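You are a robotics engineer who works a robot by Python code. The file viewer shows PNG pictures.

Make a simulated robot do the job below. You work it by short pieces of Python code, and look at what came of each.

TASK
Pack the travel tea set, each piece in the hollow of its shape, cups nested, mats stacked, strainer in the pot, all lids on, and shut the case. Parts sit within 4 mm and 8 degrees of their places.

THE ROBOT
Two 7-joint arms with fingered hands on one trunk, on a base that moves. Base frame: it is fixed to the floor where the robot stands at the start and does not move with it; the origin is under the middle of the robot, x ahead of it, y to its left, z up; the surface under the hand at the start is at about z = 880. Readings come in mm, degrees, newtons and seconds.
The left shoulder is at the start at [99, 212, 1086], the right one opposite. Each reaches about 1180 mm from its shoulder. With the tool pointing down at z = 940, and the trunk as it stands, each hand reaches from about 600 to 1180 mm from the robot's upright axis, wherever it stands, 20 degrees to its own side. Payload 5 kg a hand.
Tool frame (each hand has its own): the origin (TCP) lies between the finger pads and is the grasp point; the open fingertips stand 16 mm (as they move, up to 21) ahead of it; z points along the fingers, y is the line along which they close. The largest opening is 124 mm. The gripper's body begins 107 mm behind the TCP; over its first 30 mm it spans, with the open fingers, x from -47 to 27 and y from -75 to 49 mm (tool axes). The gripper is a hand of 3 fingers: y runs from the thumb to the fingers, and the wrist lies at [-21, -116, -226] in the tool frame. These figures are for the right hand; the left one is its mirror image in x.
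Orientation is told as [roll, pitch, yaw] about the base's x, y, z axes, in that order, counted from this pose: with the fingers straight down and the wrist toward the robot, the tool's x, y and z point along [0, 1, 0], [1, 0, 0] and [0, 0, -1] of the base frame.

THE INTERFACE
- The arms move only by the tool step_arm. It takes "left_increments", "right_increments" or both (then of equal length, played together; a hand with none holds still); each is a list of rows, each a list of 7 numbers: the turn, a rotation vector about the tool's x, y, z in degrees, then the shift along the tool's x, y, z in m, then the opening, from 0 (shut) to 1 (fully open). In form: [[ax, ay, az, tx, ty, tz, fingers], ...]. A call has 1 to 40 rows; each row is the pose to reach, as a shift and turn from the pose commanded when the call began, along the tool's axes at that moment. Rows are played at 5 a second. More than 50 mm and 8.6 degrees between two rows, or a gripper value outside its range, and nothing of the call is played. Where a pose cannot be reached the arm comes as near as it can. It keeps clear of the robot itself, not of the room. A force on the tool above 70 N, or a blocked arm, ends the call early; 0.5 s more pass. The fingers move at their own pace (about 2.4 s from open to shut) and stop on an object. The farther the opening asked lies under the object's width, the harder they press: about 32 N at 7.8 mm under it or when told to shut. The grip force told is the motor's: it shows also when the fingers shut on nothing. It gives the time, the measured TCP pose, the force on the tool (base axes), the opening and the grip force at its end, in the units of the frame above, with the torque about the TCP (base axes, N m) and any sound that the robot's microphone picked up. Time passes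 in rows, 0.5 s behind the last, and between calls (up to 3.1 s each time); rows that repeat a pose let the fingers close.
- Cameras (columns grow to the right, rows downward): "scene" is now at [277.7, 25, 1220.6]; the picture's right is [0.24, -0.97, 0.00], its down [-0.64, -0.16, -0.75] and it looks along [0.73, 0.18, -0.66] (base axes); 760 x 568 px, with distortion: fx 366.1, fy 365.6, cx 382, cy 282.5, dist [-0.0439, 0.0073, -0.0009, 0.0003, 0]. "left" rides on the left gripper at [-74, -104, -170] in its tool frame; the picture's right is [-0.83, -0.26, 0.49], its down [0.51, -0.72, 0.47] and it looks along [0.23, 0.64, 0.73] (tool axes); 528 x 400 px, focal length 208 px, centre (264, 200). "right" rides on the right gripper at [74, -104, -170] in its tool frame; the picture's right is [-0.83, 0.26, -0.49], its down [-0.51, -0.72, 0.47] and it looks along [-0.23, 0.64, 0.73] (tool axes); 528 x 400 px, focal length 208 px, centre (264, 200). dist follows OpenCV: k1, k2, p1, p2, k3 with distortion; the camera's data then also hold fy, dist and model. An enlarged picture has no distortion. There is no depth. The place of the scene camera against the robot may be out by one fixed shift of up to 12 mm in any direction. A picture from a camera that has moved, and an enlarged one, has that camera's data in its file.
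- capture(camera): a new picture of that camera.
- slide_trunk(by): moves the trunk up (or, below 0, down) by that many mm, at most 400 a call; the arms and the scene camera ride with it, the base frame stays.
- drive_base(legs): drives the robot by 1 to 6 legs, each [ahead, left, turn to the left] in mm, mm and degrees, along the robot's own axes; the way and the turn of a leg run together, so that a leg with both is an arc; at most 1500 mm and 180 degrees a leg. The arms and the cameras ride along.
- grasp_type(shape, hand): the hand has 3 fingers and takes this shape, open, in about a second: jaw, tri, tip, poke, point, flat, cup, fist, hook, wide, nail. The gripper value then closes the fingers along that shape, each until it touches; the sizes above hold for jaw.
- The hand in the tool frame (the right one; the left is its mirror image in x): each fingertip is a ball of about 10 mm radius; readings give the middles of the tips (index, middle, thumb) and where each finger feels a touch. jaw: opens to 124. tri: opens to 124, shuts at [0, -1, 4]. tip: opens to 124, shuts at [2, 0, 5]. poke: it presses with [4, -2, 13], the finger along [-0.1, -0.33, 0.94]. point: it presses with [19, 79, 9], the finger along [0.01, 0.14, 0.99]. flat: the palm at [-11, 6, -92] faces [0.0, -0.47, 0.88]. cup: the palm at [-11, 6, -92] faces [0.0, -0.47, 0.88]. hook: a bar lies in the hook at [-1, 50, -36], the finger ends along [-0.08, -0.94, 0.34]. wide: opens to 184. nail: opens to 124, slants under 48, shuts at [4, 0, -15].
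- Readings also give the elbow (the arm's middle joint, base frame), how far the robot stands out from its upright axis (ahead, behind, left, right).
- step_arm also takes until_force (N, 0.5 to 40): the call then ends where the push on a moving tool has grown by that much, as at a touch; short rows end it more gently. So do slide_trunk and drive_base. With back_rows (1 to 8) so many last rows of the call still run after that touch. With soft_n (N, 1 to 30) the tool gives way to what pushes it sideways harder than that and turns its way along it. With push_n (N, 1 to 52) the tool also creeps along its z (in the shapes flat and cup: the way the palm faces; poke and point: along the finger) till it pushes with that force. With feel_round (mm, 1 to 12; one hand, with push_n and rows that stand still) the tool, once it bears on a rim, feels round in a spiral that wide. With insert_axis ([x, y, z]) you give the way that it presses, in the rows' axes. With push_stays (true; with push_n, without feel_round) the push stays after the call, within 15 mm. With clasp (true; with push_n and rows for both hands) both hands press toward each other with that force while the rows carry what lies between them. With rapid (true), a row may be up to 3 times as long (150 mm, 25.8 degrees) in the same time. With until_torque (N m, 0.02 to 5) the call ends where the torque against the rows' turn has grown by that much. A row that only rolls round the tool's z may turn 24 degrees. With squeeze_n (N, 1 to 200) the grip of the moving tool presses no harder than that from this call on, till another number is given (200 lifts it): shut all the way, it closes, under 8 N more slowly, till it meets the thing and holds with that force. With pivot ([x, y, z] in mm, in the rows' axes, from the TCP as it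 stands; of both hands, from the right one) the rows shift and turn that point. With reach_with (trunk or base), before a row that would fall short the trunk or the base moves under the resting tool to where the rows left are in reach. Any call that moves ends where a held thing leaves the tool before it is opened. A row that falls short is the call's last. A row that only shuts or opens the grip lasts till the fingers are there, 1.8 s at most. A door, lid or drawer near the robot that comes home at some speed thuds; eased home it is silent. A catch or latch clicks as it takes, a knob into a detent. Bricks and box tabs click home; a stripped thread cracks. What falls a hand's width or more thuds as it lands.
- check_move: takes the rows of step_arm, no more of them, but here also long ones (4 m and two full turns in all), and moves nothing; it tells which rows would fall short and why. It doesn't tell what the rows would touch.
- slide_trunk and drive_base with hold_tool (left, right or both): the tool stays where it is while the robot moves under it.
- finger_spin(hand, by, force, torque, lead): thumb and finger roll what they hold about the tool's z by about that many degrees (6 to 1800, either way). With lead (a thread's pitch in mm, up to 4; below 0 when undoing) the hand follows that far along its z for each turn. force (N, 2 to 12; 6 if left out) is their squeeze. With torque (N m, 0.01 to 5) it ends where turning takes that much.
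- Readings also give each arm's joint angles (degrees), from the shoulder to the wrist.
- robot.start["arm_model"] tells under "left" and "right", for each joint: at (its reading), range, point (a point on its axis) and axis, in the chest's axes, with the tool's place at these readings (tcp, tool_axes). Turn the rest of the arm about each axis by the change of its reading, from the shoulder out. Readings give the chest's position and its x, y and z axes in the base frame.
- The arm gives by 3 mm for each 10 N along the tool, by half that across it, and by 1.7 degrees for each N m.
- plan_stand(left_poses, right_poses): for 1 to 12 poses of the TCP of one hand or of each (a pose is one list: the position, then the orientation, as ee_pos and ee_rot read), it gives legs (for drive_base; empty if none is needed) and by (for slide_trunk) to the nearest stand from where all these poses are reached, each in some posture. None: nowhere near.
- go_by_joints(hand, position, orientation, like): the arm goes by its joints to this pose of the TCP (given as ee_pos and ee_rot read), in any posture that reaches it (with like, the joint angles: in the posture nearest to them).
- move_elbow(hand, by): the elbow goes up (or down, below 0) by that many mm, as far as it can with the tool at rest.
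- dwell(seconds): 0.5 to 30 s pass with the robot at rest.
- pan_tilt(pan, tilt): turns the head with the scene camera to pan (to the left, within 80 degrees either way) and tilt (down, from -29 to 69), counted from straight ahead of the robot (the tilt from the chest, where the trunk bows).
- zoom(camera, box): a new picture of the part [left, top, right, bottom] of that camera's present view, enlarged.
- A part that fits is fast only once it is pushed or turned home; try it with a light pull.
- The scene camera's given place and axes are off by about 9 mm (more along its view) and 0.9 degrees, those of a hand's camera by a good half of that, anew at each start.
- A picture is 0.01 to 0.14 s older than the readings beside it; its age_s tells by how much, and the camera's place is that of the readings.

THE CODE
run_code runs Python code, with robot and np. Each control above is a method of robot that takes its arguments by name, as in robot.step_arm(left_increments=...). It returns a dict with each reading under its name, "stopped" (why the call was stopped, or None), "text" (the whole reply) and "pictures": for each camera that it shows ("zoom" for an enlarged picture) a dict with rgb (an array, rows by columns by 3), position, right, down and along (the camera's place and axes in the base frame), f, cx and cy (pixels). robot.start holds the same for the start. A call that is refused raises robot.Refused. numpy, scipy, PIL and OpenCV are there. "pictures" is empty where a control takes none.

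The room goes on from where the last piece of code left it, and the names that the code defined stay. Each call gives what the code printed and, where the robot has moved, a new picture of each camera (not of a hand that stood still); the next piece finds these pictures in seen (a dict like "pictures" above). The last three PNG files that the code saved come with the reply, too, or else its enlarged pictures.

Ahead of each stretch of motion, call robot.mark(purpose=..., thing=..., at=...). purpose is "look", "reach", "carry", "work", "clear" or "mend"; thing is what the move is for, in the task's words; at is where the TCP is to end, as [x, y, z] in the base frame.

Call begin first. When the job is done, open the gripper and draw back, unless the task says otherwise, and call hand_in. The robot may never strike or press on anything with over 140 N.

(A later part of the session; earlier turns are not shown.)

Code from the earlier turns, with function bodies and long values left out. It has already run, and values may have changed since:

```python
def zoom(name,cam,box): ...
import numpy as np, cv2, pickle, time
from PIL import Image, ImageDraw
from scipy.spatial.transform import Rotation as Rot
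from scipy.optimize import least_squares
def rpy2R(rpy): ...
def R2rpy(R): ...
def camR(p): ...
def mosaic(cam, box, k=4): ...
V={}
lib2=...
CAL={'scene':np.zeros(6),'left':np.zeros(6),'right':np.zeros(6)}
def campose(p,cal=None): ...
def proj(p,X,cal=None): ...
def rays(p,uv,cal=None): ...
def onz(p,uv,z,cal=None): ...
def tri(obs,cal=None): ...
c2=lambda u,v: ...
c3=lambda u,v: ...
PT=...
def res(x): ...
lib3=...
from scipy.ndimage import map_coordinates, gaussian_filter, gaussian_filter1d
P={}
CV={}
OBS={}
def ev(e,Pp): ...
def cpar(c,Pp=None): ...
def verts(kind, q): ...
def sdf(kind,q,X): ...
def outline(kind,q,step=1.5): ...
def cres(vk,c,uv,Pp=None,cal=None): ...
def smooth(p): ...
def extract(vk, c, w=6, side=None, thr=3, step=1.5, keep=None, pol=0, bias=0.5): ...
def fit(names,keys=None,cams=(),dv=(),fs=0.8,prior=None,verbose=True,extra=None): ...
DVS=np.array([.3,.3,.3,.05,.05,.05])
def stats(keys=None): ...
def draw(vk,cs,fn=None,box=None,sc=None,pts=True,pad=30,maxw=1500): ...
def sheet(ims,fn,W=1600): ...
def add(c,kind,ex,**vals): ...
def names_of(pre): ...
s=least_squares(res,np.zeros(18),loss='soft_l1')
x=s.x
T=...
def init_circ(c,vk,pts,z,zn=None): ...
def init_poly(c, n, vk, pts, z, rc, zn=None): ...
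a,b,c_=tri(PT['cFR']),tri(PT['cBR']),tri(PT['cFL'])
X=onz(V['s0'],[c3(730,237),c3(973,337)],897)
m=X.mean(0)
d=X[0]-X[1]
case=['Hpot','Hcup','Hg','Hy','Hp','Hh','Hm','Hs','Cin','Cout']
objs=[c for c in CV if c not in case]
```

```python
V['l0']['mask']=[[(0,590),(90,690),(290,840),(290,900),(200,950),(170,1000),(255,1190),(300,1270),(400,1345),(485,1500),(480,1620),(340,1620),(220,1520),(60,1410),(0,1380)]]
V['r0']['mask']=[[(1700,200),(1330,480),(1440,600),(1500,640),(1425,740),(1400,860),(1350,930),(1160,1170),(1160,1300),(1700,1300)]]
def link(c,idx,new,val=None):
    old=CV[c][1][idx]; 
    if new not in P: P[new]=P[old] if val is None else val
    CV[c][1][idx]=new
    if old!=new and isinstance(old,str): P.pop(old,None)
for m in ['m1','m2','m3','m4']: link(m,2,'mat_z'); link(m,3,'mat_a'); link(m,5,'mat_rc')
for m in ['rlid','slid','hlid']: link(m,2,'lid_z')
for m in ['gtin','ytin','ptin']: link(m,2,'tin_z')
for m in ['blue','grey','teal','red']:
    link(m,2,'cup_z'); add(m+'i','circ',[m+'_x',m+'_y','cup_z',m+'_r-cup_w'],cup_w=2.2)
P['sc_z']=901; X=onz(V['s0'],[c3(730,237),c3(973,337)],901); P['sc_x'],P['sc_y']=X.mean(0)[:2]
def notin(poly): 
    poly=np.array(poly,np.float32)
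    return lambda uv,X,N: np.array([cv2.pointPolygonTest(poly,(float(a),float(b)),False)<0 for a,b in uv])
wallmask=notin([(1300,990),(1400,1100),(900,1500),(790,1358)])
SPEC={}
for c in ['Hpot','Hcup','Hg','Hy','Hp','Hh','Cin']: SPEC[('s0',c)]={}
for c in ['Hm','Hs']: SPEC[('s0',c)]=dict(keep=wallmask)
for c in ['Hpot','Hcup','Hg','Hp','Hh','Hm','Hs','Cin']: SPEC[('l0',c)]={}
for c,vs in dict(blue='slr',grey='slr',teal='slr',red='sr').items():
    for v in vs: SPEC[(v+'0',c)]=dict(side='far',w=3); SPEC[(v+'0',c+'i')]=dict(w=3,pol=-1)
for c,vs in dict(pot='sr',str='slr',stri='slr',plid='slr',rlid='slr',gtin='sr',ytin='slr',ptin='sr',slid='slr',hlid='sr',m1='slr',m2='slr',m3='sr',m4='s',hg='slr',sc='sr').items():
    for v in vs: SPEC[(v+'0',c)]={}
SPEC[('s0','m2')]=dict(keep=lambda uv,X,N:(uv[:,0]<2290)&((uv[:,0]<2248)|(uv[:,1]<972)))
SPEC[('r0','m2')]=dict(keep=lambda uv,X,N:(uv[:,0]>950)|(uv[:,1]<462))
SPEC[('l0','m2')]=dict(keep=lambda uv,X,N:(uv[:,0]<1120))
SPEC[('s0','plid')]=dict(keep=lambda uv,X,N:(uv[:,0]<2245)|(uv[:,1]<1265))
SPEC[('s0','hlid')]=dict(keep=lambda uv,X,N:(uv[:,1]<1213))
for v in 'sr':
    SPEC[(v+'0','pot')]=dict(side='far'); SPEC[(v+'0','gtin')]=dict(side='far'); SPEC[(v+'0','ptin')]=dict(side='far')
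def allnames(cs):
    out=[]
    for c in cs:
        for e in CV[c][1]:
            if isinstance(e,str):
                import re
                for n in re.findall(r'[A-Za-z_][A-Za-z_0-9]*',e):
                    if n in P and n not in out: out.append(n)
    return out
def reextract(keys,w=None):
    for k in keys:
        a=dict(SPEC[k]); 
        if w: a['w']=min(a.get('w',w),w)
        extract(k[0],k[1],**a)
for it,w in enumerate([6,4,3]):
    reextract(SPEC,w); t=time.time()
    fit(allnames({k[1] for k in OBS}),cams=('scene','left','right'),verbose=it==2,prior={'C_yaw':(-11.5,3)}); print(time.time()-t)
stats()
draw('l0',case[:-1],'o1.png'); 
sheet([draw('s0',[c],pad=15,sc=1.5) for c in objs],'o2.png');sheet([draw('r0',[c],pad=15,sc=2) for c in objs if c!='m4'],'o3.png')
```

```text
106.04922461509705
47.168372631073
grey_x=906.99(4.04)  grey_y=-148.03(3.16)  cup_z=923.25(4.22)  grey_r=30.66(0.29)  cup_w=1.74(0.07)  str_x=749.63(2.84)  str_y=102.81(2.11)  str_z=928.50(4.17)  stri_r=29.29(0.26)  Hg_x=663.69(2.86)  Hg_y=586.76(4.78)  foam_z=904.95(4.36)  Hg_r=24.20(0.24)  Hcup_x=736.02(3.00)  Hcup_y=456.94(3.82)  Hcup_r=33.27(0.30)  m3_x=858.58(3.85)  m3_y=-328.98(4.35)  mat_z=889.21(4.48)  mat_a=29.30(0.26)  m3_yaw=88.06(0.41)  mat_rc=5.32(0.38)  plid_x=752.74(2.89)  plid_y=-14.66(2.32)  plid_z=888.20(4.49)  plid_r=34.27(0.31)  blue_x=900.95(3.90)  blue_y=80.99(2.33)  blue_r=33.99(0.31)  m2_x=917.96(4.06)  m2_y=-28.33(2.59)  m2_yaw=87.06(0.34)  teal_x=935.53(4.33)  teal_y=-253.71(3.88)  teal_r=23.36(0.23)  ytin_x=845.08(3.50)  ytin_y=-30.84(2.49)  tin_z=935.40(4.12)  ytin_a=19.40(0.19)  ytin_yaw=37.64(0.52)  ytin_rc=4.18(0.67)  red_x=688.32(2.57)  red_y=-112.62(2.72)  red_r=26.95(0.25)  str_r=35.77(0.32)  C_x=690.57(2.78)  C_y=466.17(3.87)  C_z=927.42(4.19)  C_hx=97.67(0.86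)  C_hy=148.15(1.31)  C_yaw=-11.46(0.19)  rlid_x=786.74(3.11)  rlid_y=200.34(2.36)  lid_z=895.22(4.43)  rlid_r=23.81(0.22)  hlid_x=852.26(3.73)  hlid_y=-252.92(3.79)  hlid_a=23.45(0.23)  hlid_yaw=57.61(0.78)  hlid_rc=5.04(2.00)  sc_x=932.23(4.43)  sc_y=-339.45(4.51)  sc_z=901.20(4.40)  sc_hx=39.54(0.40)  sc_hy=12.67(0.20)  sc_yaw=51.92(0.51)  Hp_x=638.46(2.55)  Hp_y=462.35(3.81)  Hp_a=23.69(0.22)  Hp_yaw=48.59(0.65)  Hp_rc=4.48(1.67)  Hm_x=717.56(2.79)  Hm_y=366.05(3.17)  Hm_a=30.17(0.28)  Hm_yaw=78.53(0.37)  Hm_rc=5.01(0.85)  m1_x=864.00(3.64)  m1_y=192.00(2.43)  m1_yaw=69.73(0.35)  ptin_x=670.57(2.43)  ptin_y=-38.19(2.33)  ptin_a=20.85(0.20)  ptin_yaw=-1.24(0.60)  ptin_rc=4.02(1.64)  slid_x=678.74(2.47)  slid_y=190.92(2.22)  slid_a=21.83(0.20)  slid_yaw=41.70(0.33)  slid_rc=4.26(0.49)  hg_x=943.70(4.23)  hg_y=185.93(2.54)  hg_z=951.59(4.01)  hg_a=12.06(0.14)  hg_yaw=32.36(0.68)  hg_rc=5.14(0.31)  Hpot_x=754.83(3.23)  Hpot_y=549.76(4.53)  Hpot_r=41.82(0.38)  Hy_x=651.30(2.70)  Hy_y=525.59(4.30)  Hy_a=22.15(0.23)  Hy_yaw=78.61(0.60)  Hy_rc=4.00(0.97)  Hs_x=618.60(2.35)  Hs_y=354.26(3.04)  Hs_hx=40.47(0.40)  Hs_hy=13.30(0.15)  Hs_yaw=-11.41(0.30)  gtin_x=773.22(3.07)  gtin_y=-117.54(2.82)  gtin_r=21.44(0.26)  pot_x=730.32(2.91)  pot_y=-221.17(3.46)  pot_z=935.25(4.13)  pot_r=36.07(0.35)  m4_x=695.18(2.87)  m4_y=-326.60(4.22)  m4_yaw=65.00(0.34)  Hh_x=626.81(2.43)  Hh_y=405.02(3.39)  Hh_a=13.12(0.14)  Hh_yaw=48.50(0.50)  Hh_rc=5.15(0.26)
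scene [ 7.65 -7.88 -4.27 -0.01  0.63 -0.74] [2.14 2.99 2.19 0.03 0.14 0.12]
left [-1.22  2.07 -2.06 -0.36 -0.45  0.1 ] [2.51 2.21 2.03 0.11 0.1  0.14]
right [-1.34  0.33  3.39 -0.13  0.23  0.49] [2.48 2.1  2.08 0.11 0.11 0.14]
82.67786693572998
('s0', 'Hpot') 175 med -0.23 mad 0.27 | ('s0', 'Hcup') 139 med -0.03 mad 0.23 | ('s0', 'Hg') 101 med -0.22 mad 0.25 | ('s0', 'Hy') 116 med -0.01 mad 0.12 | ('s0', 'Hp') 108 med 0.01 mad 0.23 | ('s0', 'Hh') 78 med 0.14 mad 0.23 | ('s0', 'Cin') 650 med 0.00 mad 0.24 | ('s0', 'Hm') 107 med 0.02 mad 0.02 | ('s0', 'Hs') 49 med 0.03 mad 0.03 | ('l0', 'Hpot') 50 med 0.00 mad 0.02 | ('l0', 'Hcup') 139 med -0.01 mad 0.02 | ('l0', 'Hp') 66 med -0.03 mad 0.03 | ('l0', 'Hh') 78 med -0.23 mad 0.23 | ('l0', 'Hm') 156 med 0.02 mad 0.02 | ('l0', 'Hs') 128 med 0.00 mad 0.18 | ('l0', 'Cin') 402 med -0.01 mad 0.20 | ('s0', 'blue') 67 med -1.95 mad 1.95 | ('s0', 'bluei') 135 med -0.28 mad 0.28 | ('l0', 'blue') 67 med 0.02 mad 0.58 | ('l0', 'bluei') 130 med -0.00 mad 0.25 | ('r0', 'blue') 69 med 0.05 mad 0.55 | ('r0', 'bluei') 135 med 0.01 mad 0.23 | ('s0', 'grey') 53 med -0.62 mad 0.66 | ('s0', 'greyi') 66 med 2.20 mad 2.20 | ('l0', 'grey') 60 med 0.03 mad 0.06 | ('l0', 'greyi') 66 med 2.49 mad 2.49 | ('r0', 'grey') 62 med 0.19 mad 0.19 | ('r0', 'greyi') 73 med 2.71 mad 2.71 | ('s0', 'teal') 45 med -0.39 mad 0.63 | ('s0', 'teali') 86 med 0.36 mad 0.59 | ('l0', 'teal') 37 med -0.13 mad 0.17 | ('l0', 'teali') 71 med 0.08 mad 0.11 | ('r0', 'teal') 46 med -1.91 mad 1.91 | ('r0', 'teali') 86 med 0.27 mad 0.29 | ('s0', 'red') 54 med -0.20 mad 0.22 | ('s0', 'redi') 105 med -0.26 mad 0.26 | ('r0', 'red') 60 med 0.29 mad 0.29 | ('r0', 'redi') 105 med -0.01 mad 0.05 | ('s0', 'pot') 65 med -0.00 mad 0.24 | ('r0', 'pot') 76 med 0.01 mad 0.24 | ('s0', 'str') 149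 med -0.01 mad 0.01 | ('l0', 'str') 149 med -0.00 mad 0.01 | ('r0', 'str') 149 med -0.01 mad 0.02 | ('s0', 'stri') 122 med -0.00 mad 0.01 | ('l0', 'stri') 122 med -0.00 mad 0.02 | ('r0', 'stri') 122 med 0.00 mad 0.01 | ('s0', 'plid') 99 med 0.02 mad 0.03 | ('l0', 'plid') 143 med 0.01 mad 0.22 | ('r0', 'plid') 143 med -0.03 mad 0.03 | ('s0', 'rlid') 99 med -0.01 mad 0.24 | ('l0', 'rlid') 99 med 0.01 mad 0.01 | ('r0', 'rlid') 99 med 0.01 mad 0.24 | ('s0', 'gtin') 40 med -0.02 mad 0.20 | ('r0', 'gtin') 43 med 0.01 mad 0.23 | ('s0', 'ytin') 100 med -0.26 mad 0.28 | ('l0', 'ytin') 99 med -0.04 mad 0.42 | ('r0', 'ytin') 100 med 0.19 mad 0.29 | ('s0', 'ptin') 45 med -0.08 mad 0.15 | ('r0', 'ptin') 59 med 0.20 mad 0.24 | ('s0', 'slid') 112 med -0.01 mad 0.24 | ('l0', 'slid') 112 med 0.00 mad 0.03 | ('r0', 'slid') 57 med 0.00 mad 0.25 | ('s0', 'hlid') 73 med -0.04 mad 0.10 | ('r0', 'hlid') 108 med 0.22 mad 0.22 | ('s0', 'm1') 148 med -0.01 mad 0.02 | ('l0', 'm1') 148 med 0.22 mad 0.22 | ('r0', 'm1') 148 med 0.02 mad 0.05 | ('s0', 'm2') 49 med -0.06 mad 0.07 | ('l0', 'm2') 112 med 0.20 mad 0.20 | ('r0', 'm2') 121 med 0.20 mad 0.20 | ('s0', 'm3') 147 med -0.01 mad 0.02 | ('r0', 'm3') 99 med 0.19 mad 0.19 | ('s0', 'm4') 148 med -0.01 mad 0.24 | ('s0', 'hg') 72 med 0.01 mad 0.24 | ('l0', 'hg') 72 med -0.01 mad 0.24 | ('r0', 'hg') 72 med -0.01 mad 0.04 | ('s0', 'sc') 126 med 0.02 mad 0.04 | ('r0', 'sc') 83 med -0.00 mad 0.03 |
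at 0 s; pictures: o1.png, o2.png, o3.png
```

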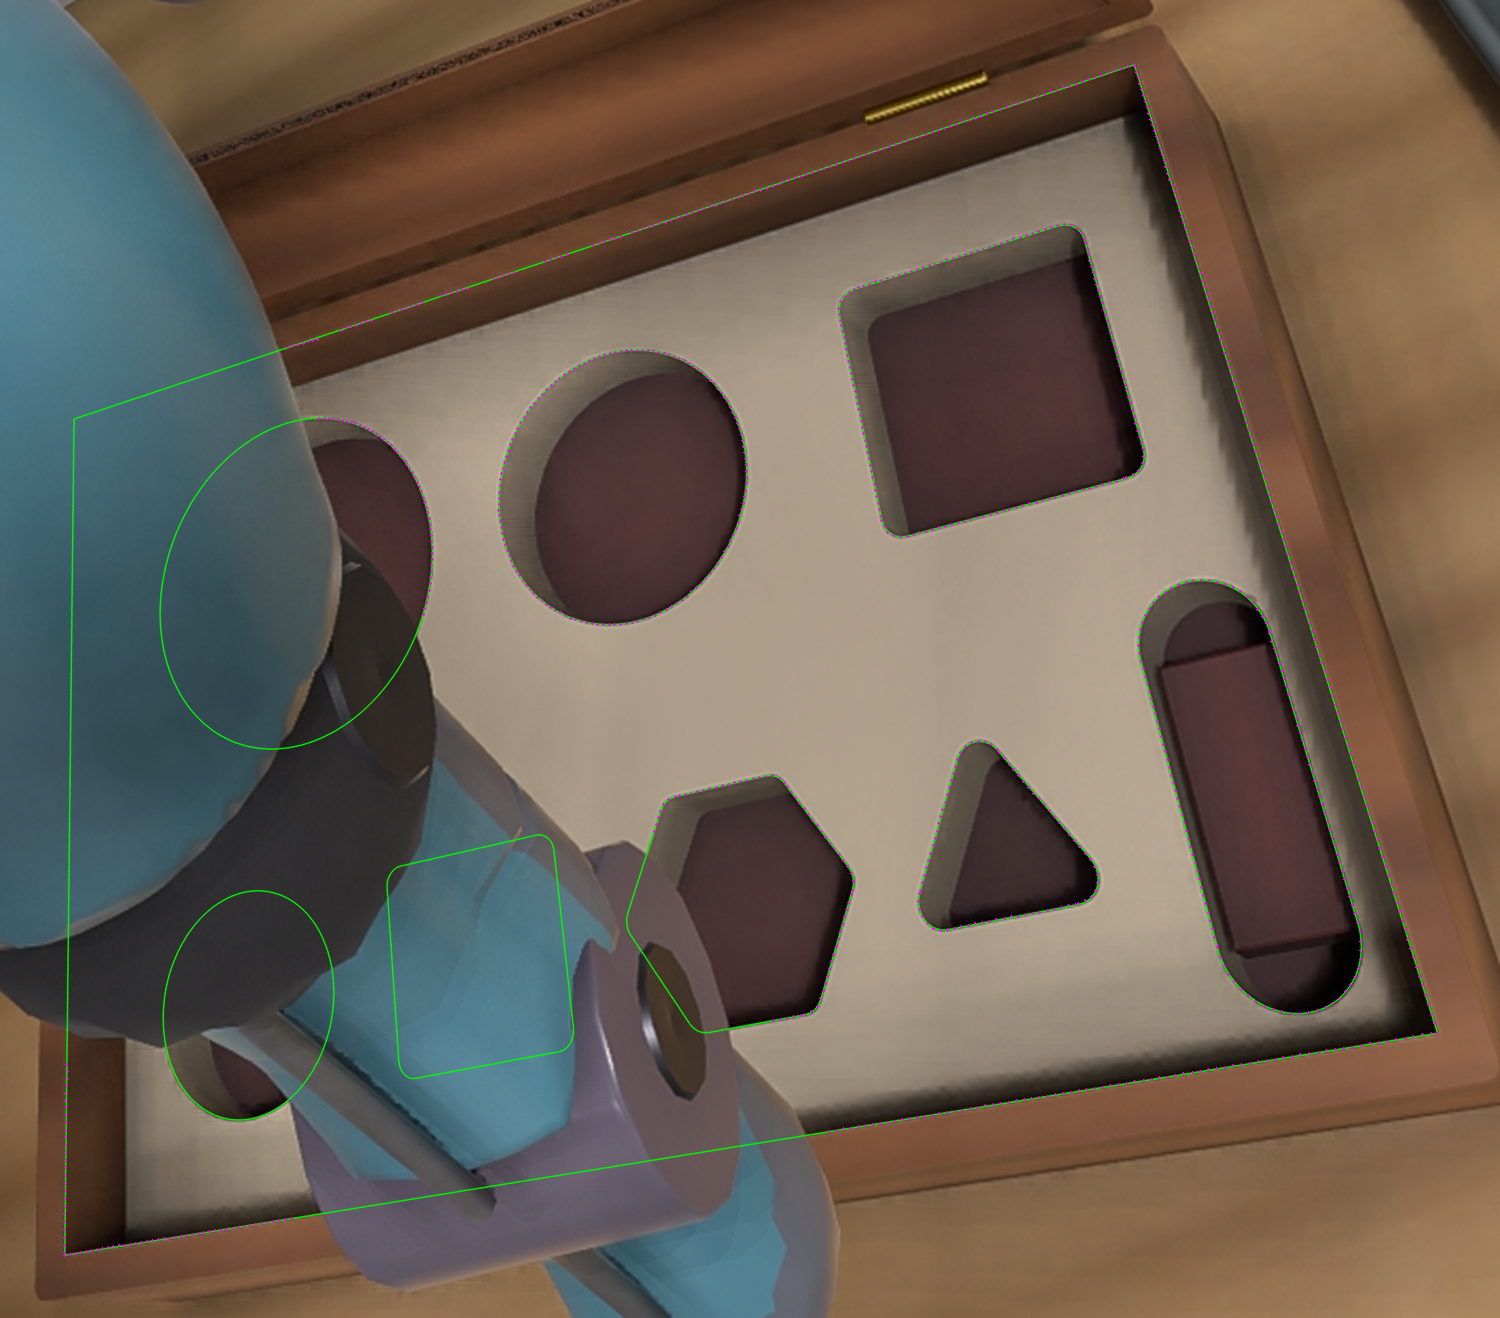

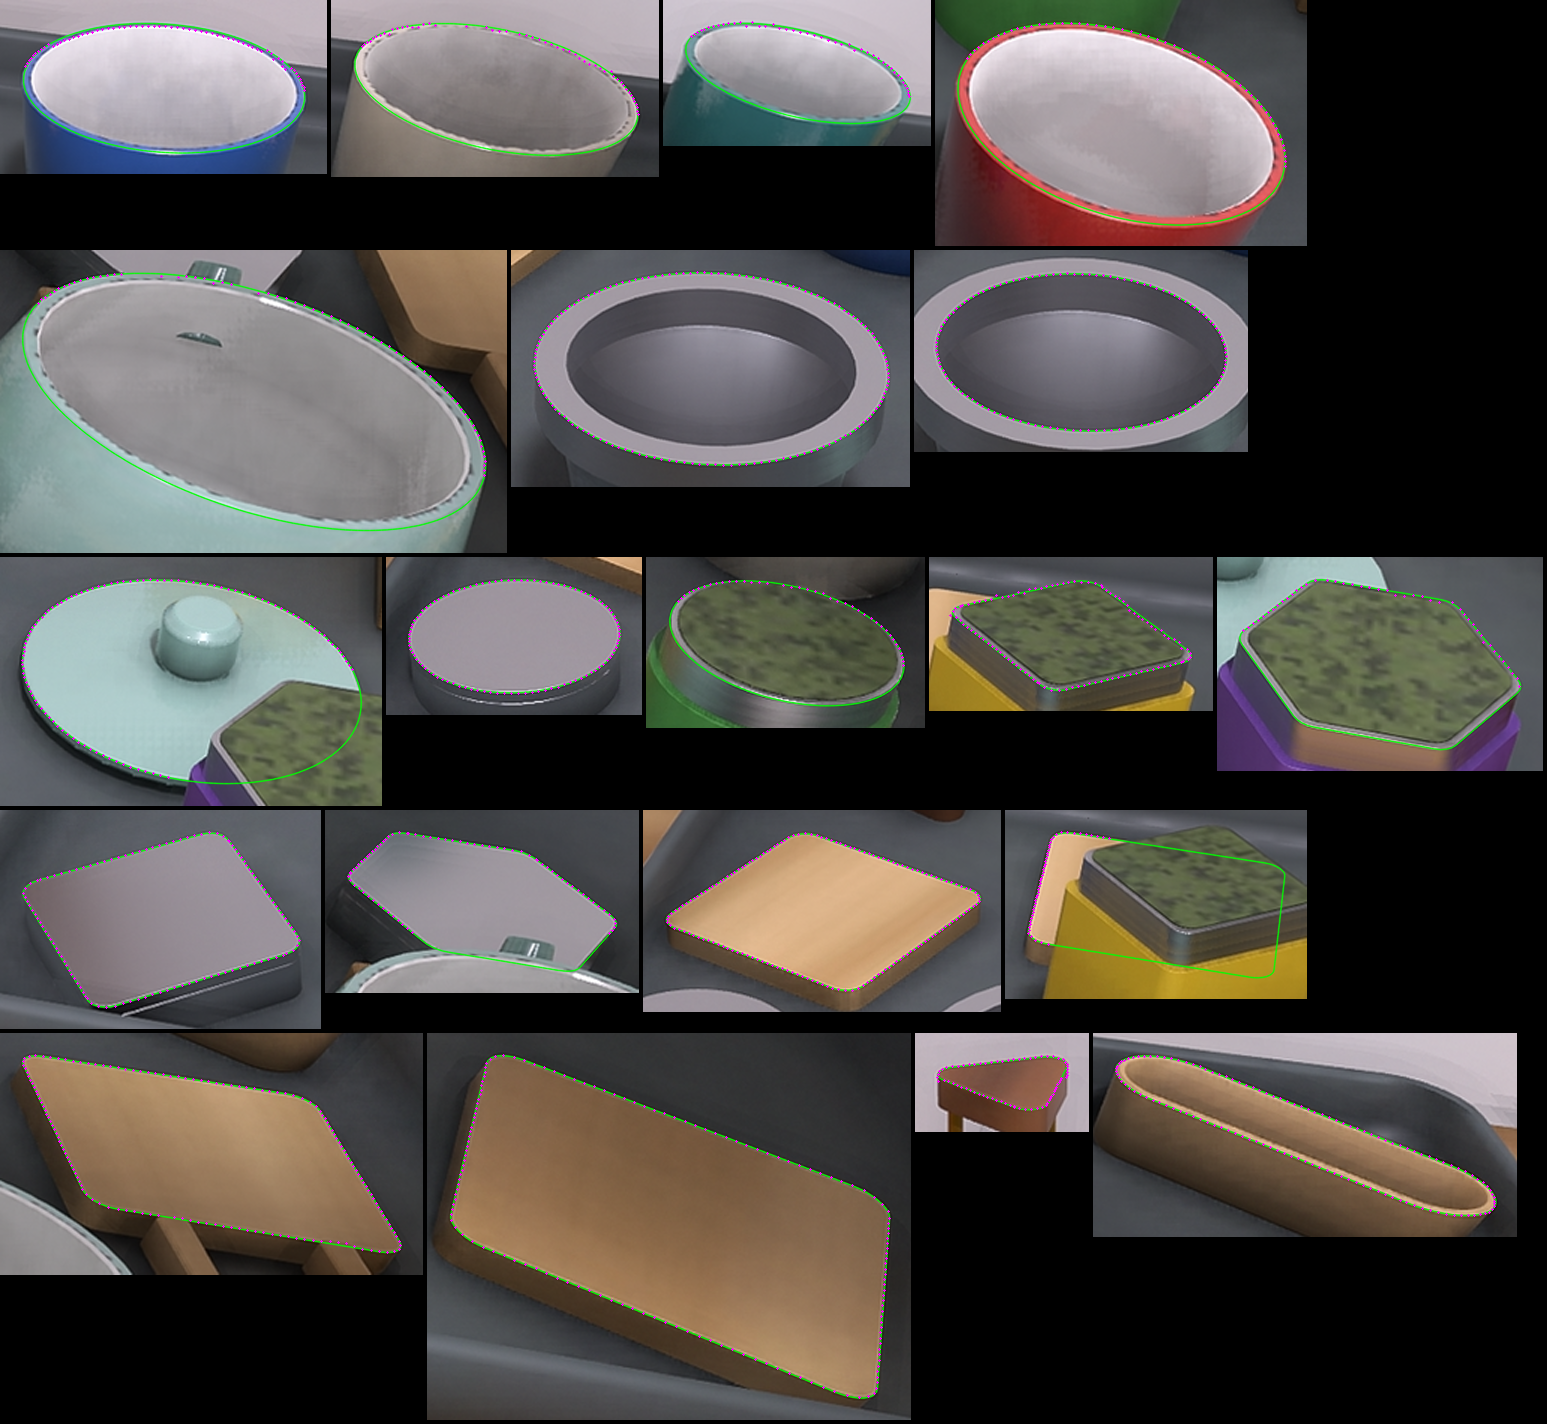

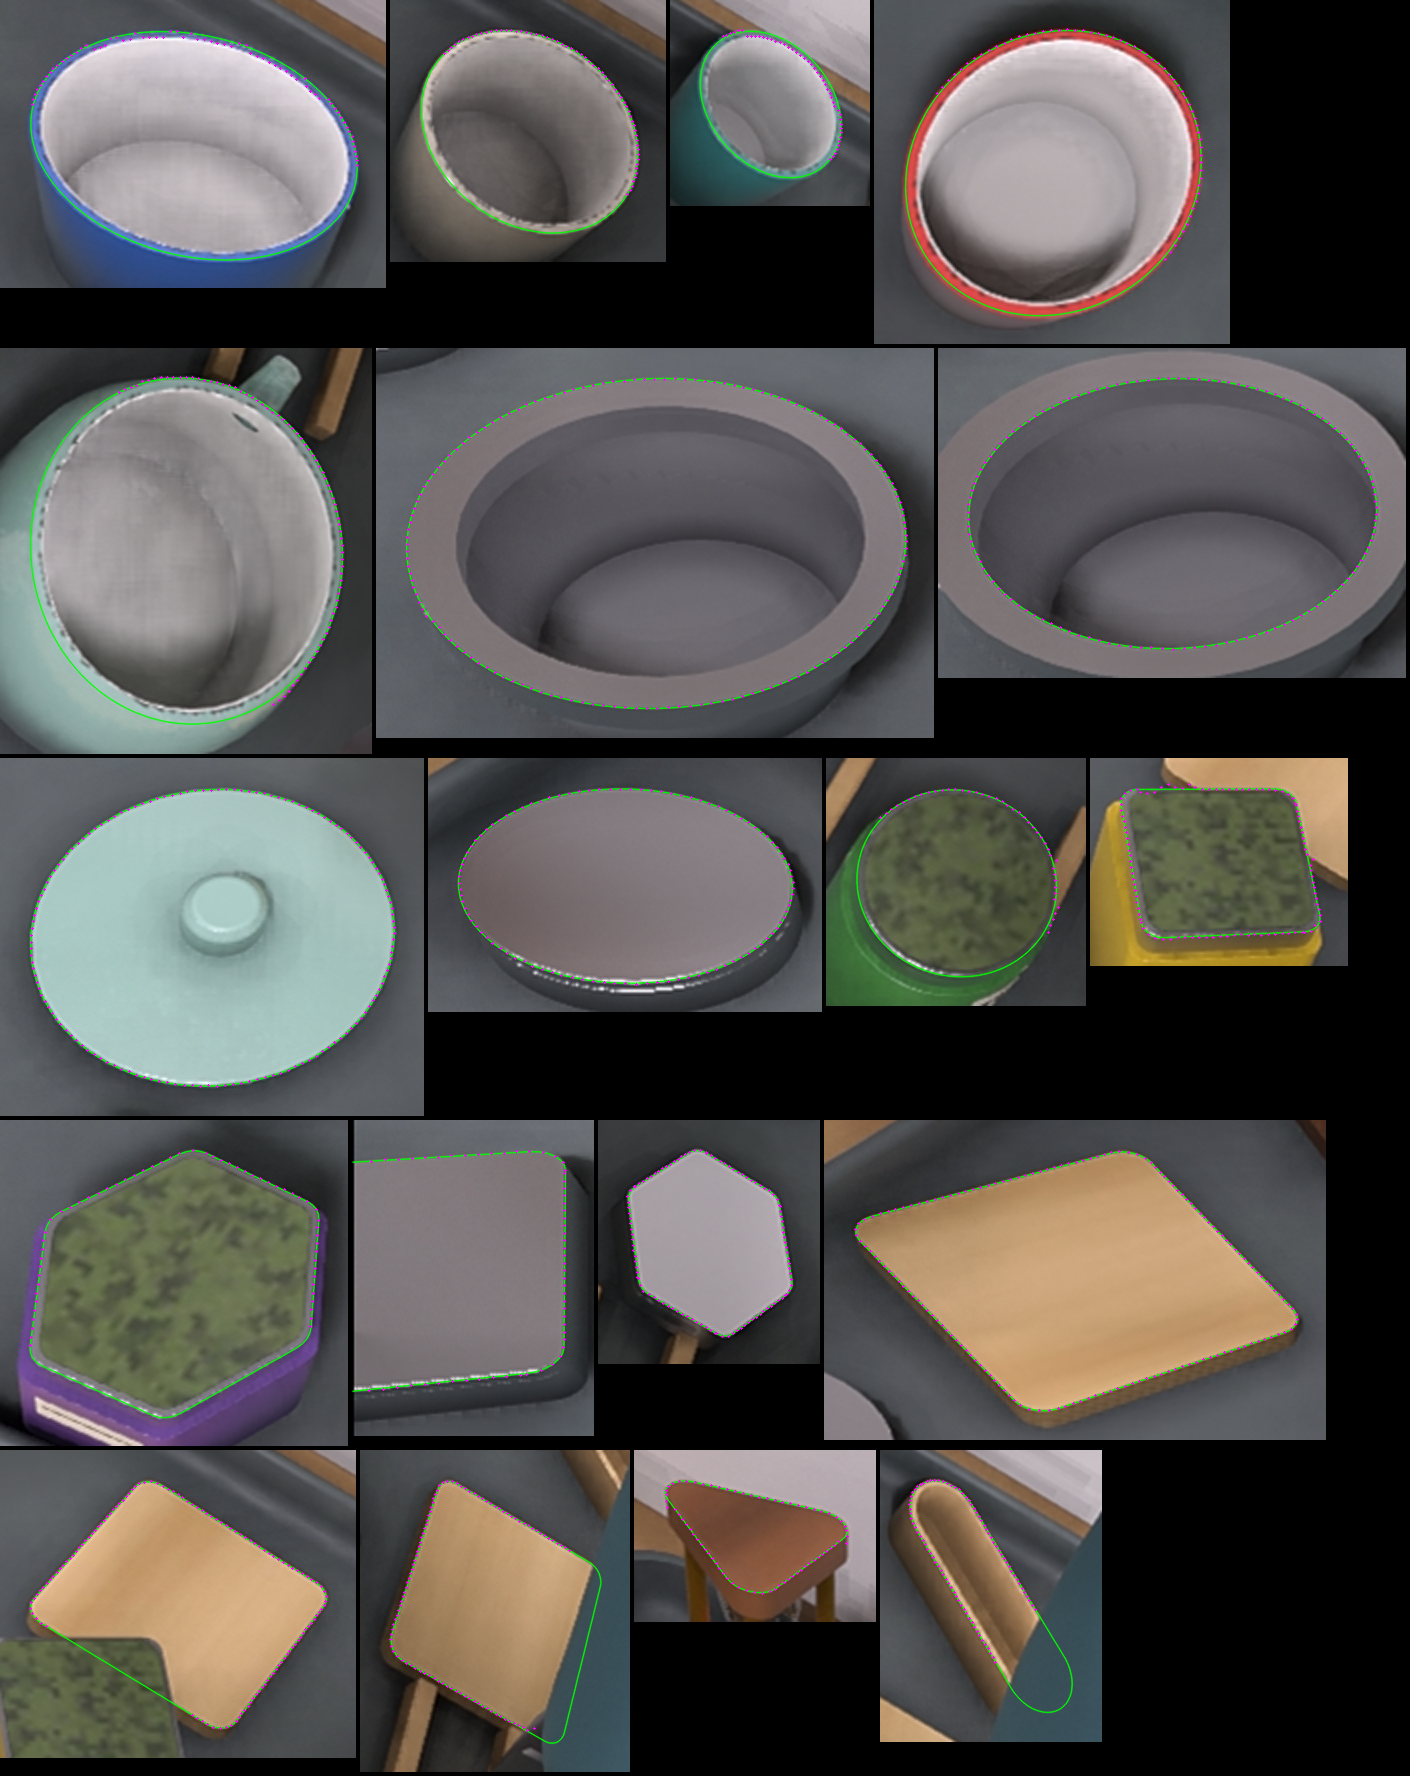

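```python
lib4 = r'''
import re
FR={}   # curve -> frame prefix (parameters _X,_Y,_Z,_RX,_RY,_RZ)
FK6=['_X','_Y','_Z','_RX','_RY','_RZ']
def frame(c,Pp=None):
    Pp=Pp or P
    if c not in FR: return np.eye(3),np.zeros(3)
    v=[Pp[FR[c]+s] for s in FK6]
    return Rot.from_euler('zyx',[v[5],v[4],v[3]],degrees=True).as_matrix(),np.array(v[:3])
def woutline(c,step=1.5):
    X,N=outline(CV[c][0],cpar(c),step); R,t=frame(c); return X@R.T+t,N@R.T,R[:,2]
def cres(vk,c,uv,Pp=None,cal=None):
    kind=CV[c][0]; q=cpar(c,Pp); p=V[vk]
    U=np.r_[uv,uv+[0.5,0],uv+[0,0.5]]
    t,d=rays(p,U,cal); R,o=frame(c,Pp); t=(t-o)@R; d=d@R
    X=t+d*((q[2]-t[2])/d[:,2])[:,None]
    s=sdf(kind,q,X[:,:2]).reshape(3,-1)
    g=np.hypot(s[1]-s[0],s[2]-s[0])/0.5
    return s[0]/np.maximum(g,1e-3)
def inpoly(poly,uv):
    poly=np.array(poly,np.float32)
    return np.array([cv2.pointPolygonTest(poly,(float(a),float(b)),False)>=0 for a,b in uv],bool)
def extract(vk,c,w=6,side=None,thr=3,step=1.5,keep=None,pol=0,bias=0.5,occ=(),sig=2.5):
    p=V[vk]; X,N,up=woutline(c,step)
    R,t=campose(p); vd=t-X; vd-=np.outer(vd@up,up); vd/=np.linalg.norm(vd,axis=1)[:,None]; fc=(vd*N).sum(1)
    m=((X-t)@R[:,2])>20
    if side=='near': m&=fc>0.15
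    if side=='far': m&=fc<-0.15
    T=np.cross(up,N)
    uv=proj(p,X); tt=proj(p,X+0.1*T)-uv; tt/=np.linalg.norm(tt,axis=1)[:,None]; n=np.c_[tt[:,1],-tt[:,0]]
    n*=np.sign(((proj(p,X+0.1*N)-uv)*n).sum(1))[:,None]
    H,W=p['rgb'].shape[:2]; m&=(uv[:,0]>w+6)&(uv[:,1]>w+6)&(uv[:,0]<W-w-6)&(uv[:,1]<H-w-6)
    if keep is not None: m&=keep(uv,X,N)
    for poly in list(p.get('mask',[]))+list(occ): m&=~inpoly(poly,uv)
    uv,n,tt=uv[m],n[m],tt[m]
    if len(uv)==0: OBS.pop((vk,c),None); return uv
    s=np.arange(-w-2,w+2.01,0.25); im=smooth(p); prof=0
    for o in (-1.5,0,1.5):
        G=uv[:,None]+s[None,:,None]*n[:,None]+o*tt[:,None]-0.5
        prof=prof+np.stack([map_coordinates(im[...,k],[G[...,1],G[...,0]],order=1) for k in range(3)],-1)/3
    d=gaussian_filter1d(prof,sig,axis=1,order=1)*4
    g=np.linalg.norm(d,axis=2)/np.sqrt(3)
    pk=(g>=np.roll(g,1,1))&(g>=np.roll(g,-1,1))&(np.abs(s)<=w)[None]
    if pol: pk&=(np.sign(d.sum(2))==pol)
    sc=g*pk*(1-bias*np.abs(s)/w)[None]
    i=np.clip(sc.argmax(1),1,len(s)-2); j=np.arange(len(i)); ok=(g*pk)[j,i]>thr
    a,b,c_=g[j,i-1],g[j,i],g[j,i+1]; off=np.clip(0.5*(a-c_)/np.minimum(a-2*b+c_,-1e-9),-1,1)*0.25
    out=(uv+(s[i]+off)[:,None]*n)[ok]
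    if len(out)>2: OBS[(vk,c)]=out
    else: OBS.pop((vk,c),None)
    return out
def allnames(cs):
    out=[]
    for c in cs:
        for e in list(CV[c][1])+([FR[c]+s for s in FK6] if c in FR else []):
            if isinstance(e,str):
                for n in re.findall(r'[A-Za-z_][A-Za-z_0-9]*',e):
                    if n in P and n not in out: out.append(n)
    return out
def fit(names,keys=None,cams=(),dv=(),fs=0.6,prior=None,verbose=True,iters=12,extra=None):
    keys=[k for k in (OBS if keys is None else keys) if k in OBS]
    var=[('p',n,0) for n in names]+[('c',c,i) for c in cams for i in range(6)]+[('v',v,i) for v in dv for i in range(6)]
    for v in dv: V[v]['dv']=np.array(V[v].get('dv',np.zeros(6)),float)
    for c in cams: CAL[c]=np.array(CAL[c],float)
    def get(a): return P[a[1]] if a[0]=='p' else CAL[a[1]][a[2]] if a[0]=='c' else V[a[1]]['dv'][a[2]]
    def put(a,x):
        if a[0]=='p': P[a[1]]=float(x)
        elif a[0]=='c': CAL[a[1]][a[2]]=x
        else: V[a[1]]['dv'][a[2]]=x
    dep={}
    for k in keys:
        an=set(allnames([k[1]]))
        dep[k]=[i for i,a in enumerate(var) if (a[0]=='p' and a[1] in an) or (a[0]=='c' and V[k[0]]['cam']==a[1]) or (a[0]=='v' and a[1]==k[0])]
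    x0=np.array([get(a) for a in var]); n=len(var)
    def pri():
        r=[(ev(e,P)-mu)/sg for e,(mu,sg) in (prior or {}).items()]
        for c in cams: r+=list(CAL[c]/([6]*3+[.55]*3 if c=='scene' else [3]*3+[.3]*3))
        for v in dv: r+=list(V[v]['dv']/V[v].get('dvs',DVS))
        if extra: r+=list(extra())
        return np.array(r)
    for it in range(iters):
        H=np.eye(n)/50**2; x=np.array([get(a) for a in var]); g=(x-x0)/50**2
        for k in keys:
            if not dep[k]: continue
            e=cres(k[0],k[1],OBS[k]); J=np.zeros((len(e),len(dep[k])))
            for j,i in enumerate(dep[k]):
                put(var[i],x[i]+1e-3); J[:,j]=(cres(k[0],k[1],OBS[k])-e)/1e-3; put(var[i],x[i])
            f=fs*V[k[0]].get('fs',1); f2=f*max(1,6/(1+it)**1.5)
            wt=1/(1+(e/f2)**2)/f**2*min(1,12/len(e))
            ix=np.array(dep[k]); H[np.ix_(ix,ix)]+=J.T@(J*wt[:,None]); g[ix]+=J.T@(wt*e)
        r=pri()
        if len(r):
            J=np.zeros((len(r),n))
            for i in range(n):
                put(var[i],x[i]+1e-3); J[:,i]=(pri()-r)/1e-3; put(var[i],x[i])
            H+=J.T@J; g+=J.T@r
        dx=-np.linalg.solve(H,g)
        for i in range(n): put(var[i],x[i]+dx[i])
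        if it>3 and np.abs(dx).max()<3e-3: break
    sd=np.sqrt(np.diag(np.linalg.inv(H)))
    if verbose:
        if names and verbose!=2: print('  '.join('%s=%.2f(%.2f)'%(nm,P[nm],sd[i]) for i,nm in enumerate(names)))
        i=len(names)
        for c in cams: print(c,CAL[c],sd[i:i+6]); i+=6
        for v in dv: print('dv',v,V[v]['dv'])
    return sd
def draw(vk,cs,fn=None,box=None,sc=None,pts=True,pad=30,maxw=1500,lines=()):
    p=V[vk]; L=[proj(p,woutline(c,1.0)[0]) for c in cs]; H,W=p['rgb'].shape[:2]
    if box is None:
        a=np.concatenate(L); box=[max(0,a[:,0].min()-pad),max(0,a[:,1].min()-pad),min(W,a[:,0].max()+pad),min(H,a[:,1].max()+pad)]
    l,t,r,b=[int(v) for v in box]; sc=sc or min(4,maxw/max(r-l,b-t))
    im=cv2.resize(p['rgb'][t:b,l:r],None,fx=sc,fy=sc,interpolation=cv2.INTER_CUBIC).copy()
    for c,u in zip(cs,L):
        cv2.polylines(im,[np.round(((u-[l,t])*sc-0.5)*8).astype(np.int32)],True,(0,255,0),1,cv2.LINE_AA,3)
        if pts and (vk,c) in OBS:
            for a in (OBS[(vk,c)]-[l,t])*sc-0.5: cv2.circle(im,(int(round(a[0])),int(round(a[1]))),1,(255,0,255),-1)
    for X in lines:
        cv2.polylines(im,[np.round(((proj(p,np.array(X,float))-[l,t])*sc-0.5)*8).astype(np.int32)],False,(255,255,0),1,cv2.LINE_AA,3)
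    if fn: Image.fromarray(im).save(fn)
    return im
def save():
    pickle.dump(dict(P=P,CV=CV,FR=FR,OBS=OBS,CAL=CAL,V={k:{a:b for a,b in v.items() if a not in('sm','rgb')} for k,v in V.items()}),open('state.pkl','wb'))
'''
open('lib4.py','w').write(lib4); exec(lib4)
for c in ['blue','grey','teal','red']:
    for v in 'slr':
        if c!='grey': SPEC.pop((v+'0',c),None); OBS.pop((v+'0',c),None)
        else: SPEC.pop((v+'0',c+'i'),None); OBS.pop((v+'0',c+'i'),None)
P['cup_w']=2.
t=time.time()
for it in range(2):
    reextract(SPEC,3)
    fit([n for n in allnames({k[1] for k in OBS}) if n!='cup_w'],cams=('scene','left','right'),verbose=it==1)
print(time.time()-t)
# lower outlines
P['tray_z']=P['mat_z']-7; P['floor_z']=P['foam_z']-20
add('m1b','p4',['m1_x','m1_y','tray_z','mat_a','m1_yaw','mat_rc'])
add('m3b','p4',['m3_x','m3_y','tray_z','mat_a','m3_yaw','mat_rc'])
add('Hcupb','circ',['Hcup_x','Hcup_y','floor_z','Hcup_r']); add('Hpotb','circ',['Hpot_x','Hpot_y','floor_z','Hpot_r'])
for c,r in dict(blue=30,grey=26.6,red=23,teal=19.4,pot=35,str=25).items(): add(c+'b','circ',[c+'_x',c+'_y','tray_z',c+'b_r'],**{c+'b_r':r})
add('strf','circ',['str_x','str_y','strf_z','str_r'],strf_z=P['str_z']-8)
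add('knob','circ',['plid_x','plid_y','knob_z','knob_r'],knob_z=901,knob_r=7.5)
P['sh_z']=P['tin_z']-9
add('ysh','p4',['ytin_x','ytin_y','sh_z','yb_a','ytin_yaw','ytin_rc'],yb_a=21.2); add('yb','p4',['ytin_x','ytin_y','tray_z','yb_a','ytin_yaw','ytin_rc'])
add('psh','p6',['ptin_x','ptin_y','sh_z','pb_a','ptin_yaw','ptin_rc'],pb_a=22.7); add('pb','p6',['ptin_x','ptin_y','tray_z','pb_a','ptin_yaw','ptin_rc'])
add('gsh','circ',['gtin_x','gtin_y','sh_z','gb_r'],gb_r=23.2); add('gb','circ',['gtin_x','gtin_y','tray_z','gb_r'])
add('rlidb','circ',['rlid_x','rlid_y','tray_z','rlid_r']); add('scb','rect',['sc_x','sc_y','tray_z','sc_hx','sc_hy','sc_yaw','sc_hy-0.01'])
add('hgb','p3',['hg_x','hg_y','tray_z','hg_a','hg_yaw','hg_rc']); add('hg2','p3',['hg_x','hg_y','hg_z-8','hg_a','hg_yaw','hg_rc'])
add('potm','circ',['pot_x','pot_y','potm_z','potm_r'],potm_z=906,potm_r=43)
G=[['m1','m1b'],['Hcup','Hcupb'],['blue','blueb'],['red','redb'],['teal','tealb'],['pot','potb','potm'],['str','strf','strb'],['plid','knob'],['ytin','ysh','yb'],['ptin','psh','pb'],['gtin','gsh','gb'],['rlid','rlidb'],['sc','scb'],['hg','hg2','hgb']]
ims=[draw('s0',g,pad=20,sc=2,pts=False) for g in G]
sheet(ims[:7],'o1.png'); sheet(ims[7:],'o2.png')
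```

```text
str_x=749.71(2.79)  str_y=102.81(2.10)  str_z=928.59(4.13)  stri_r=29.29(0.26)  Hg_x=663.79(2.82)  Hg_y=586.72(4.72)  foam_z=905.07(4.31)  Hg_r=24.19(0.22)  Hcup_x=736.11(2.95)  Hcup_y=456.90(3.78)  Hcup_r=33.26(0.29)  m3_x=858.62(3.80)  m3_y=-328.91(4.29)  mat_z=889.29(4.43)  mat_a=29.30(0.26)  m3_yaw=88.04(0.33)  mat_rc=5.32(0.29)  plid_x=752.82(2.84)  plid_y=-14.65(2.30)  plid_z=888.30(4.44)  plid_r=34.26(0.30)  blue_x=901.01(3.84)  blue_y=81.00(2.32)  cup_z=923.49(4.17)  blue_r=34.20(0.28)  m2_x=918.07(3.99)  m2_y=-28.34(2.57)  m2_yaw=87.06(0.28)  ytin_x=845.14(3.45)  ytin_y=-30.85(2.47)  tin_z=935.53(4.08)  ytin_a=19.43(0.18)  ytin_yaw=37.60(0.40)  ytin_rc=4.31(0.50)  red_x=688.25(2.53)  red_y=-112.58(2.70)  red_r=27.17(0.22)  str_r=35.76(0.31)  C_x=690.65(2.73)  C_y=466.12(3.82)  C_z=927.54(4.14)  C_hx=97.65(0.85)  C_hy=148.14(1.29)  C_yaw=-11.46(0.19)  rlid_x=786.84(3.05)  rlid_y=200.34(2.34)  lid_z=895.31(4.38)  rlid_r=23.80(0.21)  hlid_x=852.30(3.67)  hlid_y=-252.87(3.74)  hlid_a=23.44(0.22)  hlid_yaw=57.62(0.59)  hlid_rc=4.96(1.49)  sc_x=932.32(4.35)  sc_y=-339.42(4.44)  sc_z=901.26(4.34)  sc_hx=39.54(0.37)  sc_hy=12.66(0.16)  sc_yaw=51.94(0.40)  Hp_x=638.56(2.52)  Hp_y=462.31(3.77)  Hp_a=23.68(0.21)  Hp_yaw=48.57(0.50)  Hp_rc=4.53(1.24)  teal_x=935.64(4.26)  teal_y=-253.67(3.83)  teal_r=23.58(0.20)  Hm_x=717.64(2.75)  Hm_y=366.02(3.14)  Hm_a=30.17(0.27)  Hm_yaw=78.54(0.31)  Hm_rc=5.00(0.64)  m1_x=864.11(3.58)  m1_y=191.99(2.42)  m1_yaw=69.73(0.29)  ptin_x=670.62(2.40)  ptin_y=-38.18(2.31)  ptin_a=20.85(0.19)  ptin_yaw=-1.22(0.47)  ptin_rc=4.11(1.25)  slid_x=678.84(2.43)  slid_y=190.92(2.20)  slid_a=21.84(0.19)  slid_yaw=41.71(0.27)  slid_rc=4.24(0.37)  hg_x=943.78(4.16)  hg_y=185.92(2.53)  hg_z=951.68(3.96)  hg_a=12.05(0.13)  hg_yaw=32.32(0.53)  hg_rc=5.12(0.23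)  Hpot_x=754.93(3.18)  Hpot_y=549.73(4.48)  Hpot_r=41.81(0.37)  Hy_x=651.40(2.66)  Hy_y=525.56(4.25)  Hy_a=22.16(0.21)  Hy_yaw=78.60(0.46)  Hy_rc=4.05(0.73)  Hs_x=618.70(2.31)  Hs_y=354.23(3.01)  Hs_hx=40.47(0.38)  Hs_hy=13.31(0.14)  Hs_yaw=-11.41(0.25)  gtin_x=773.27(3.02)  gtin_y=-117.51(2.79)  gtin_r=21.40(0.23)  pot_x=730.38(2.87)  pot_y=-221.13(3.42)  pot_z=935.34(4.08)  pot_r=36.05(0.33)  m4_x=695.24(2.84)  m4_y=-326.52(4.16)  m4_yaw=65.01(0.28)  grey_x=907.00(3.97)  grey_y=-148.04(3.12)  grey_r=30.56(0.28)  Hh_x=626.90(2.39)  Hh_y=404.97(3.35)  Hh_a=13.11(0.13)  Hh_yaw=48.50(0.40)  Hh_rc=5.14(0.20)
scene [ 7.7  -7.99 -4.2  -0.01  0.63 -0.73] [2.12 2.97 2.19 0.02 0.14 0.12]
left [-1.22  2.1  -2.05 -0.35 -0.45  0.1 ] [2.49 2.19 2.01 0.1  0.1  0.14]
right [-1.34  0.38  3.38 -0.12  0.24  0.51] [2.47 2.08 2.07 0.1  0.1  0.14]
5.859802007675171
at 0 s; pictures: o1.png, o2.png
```

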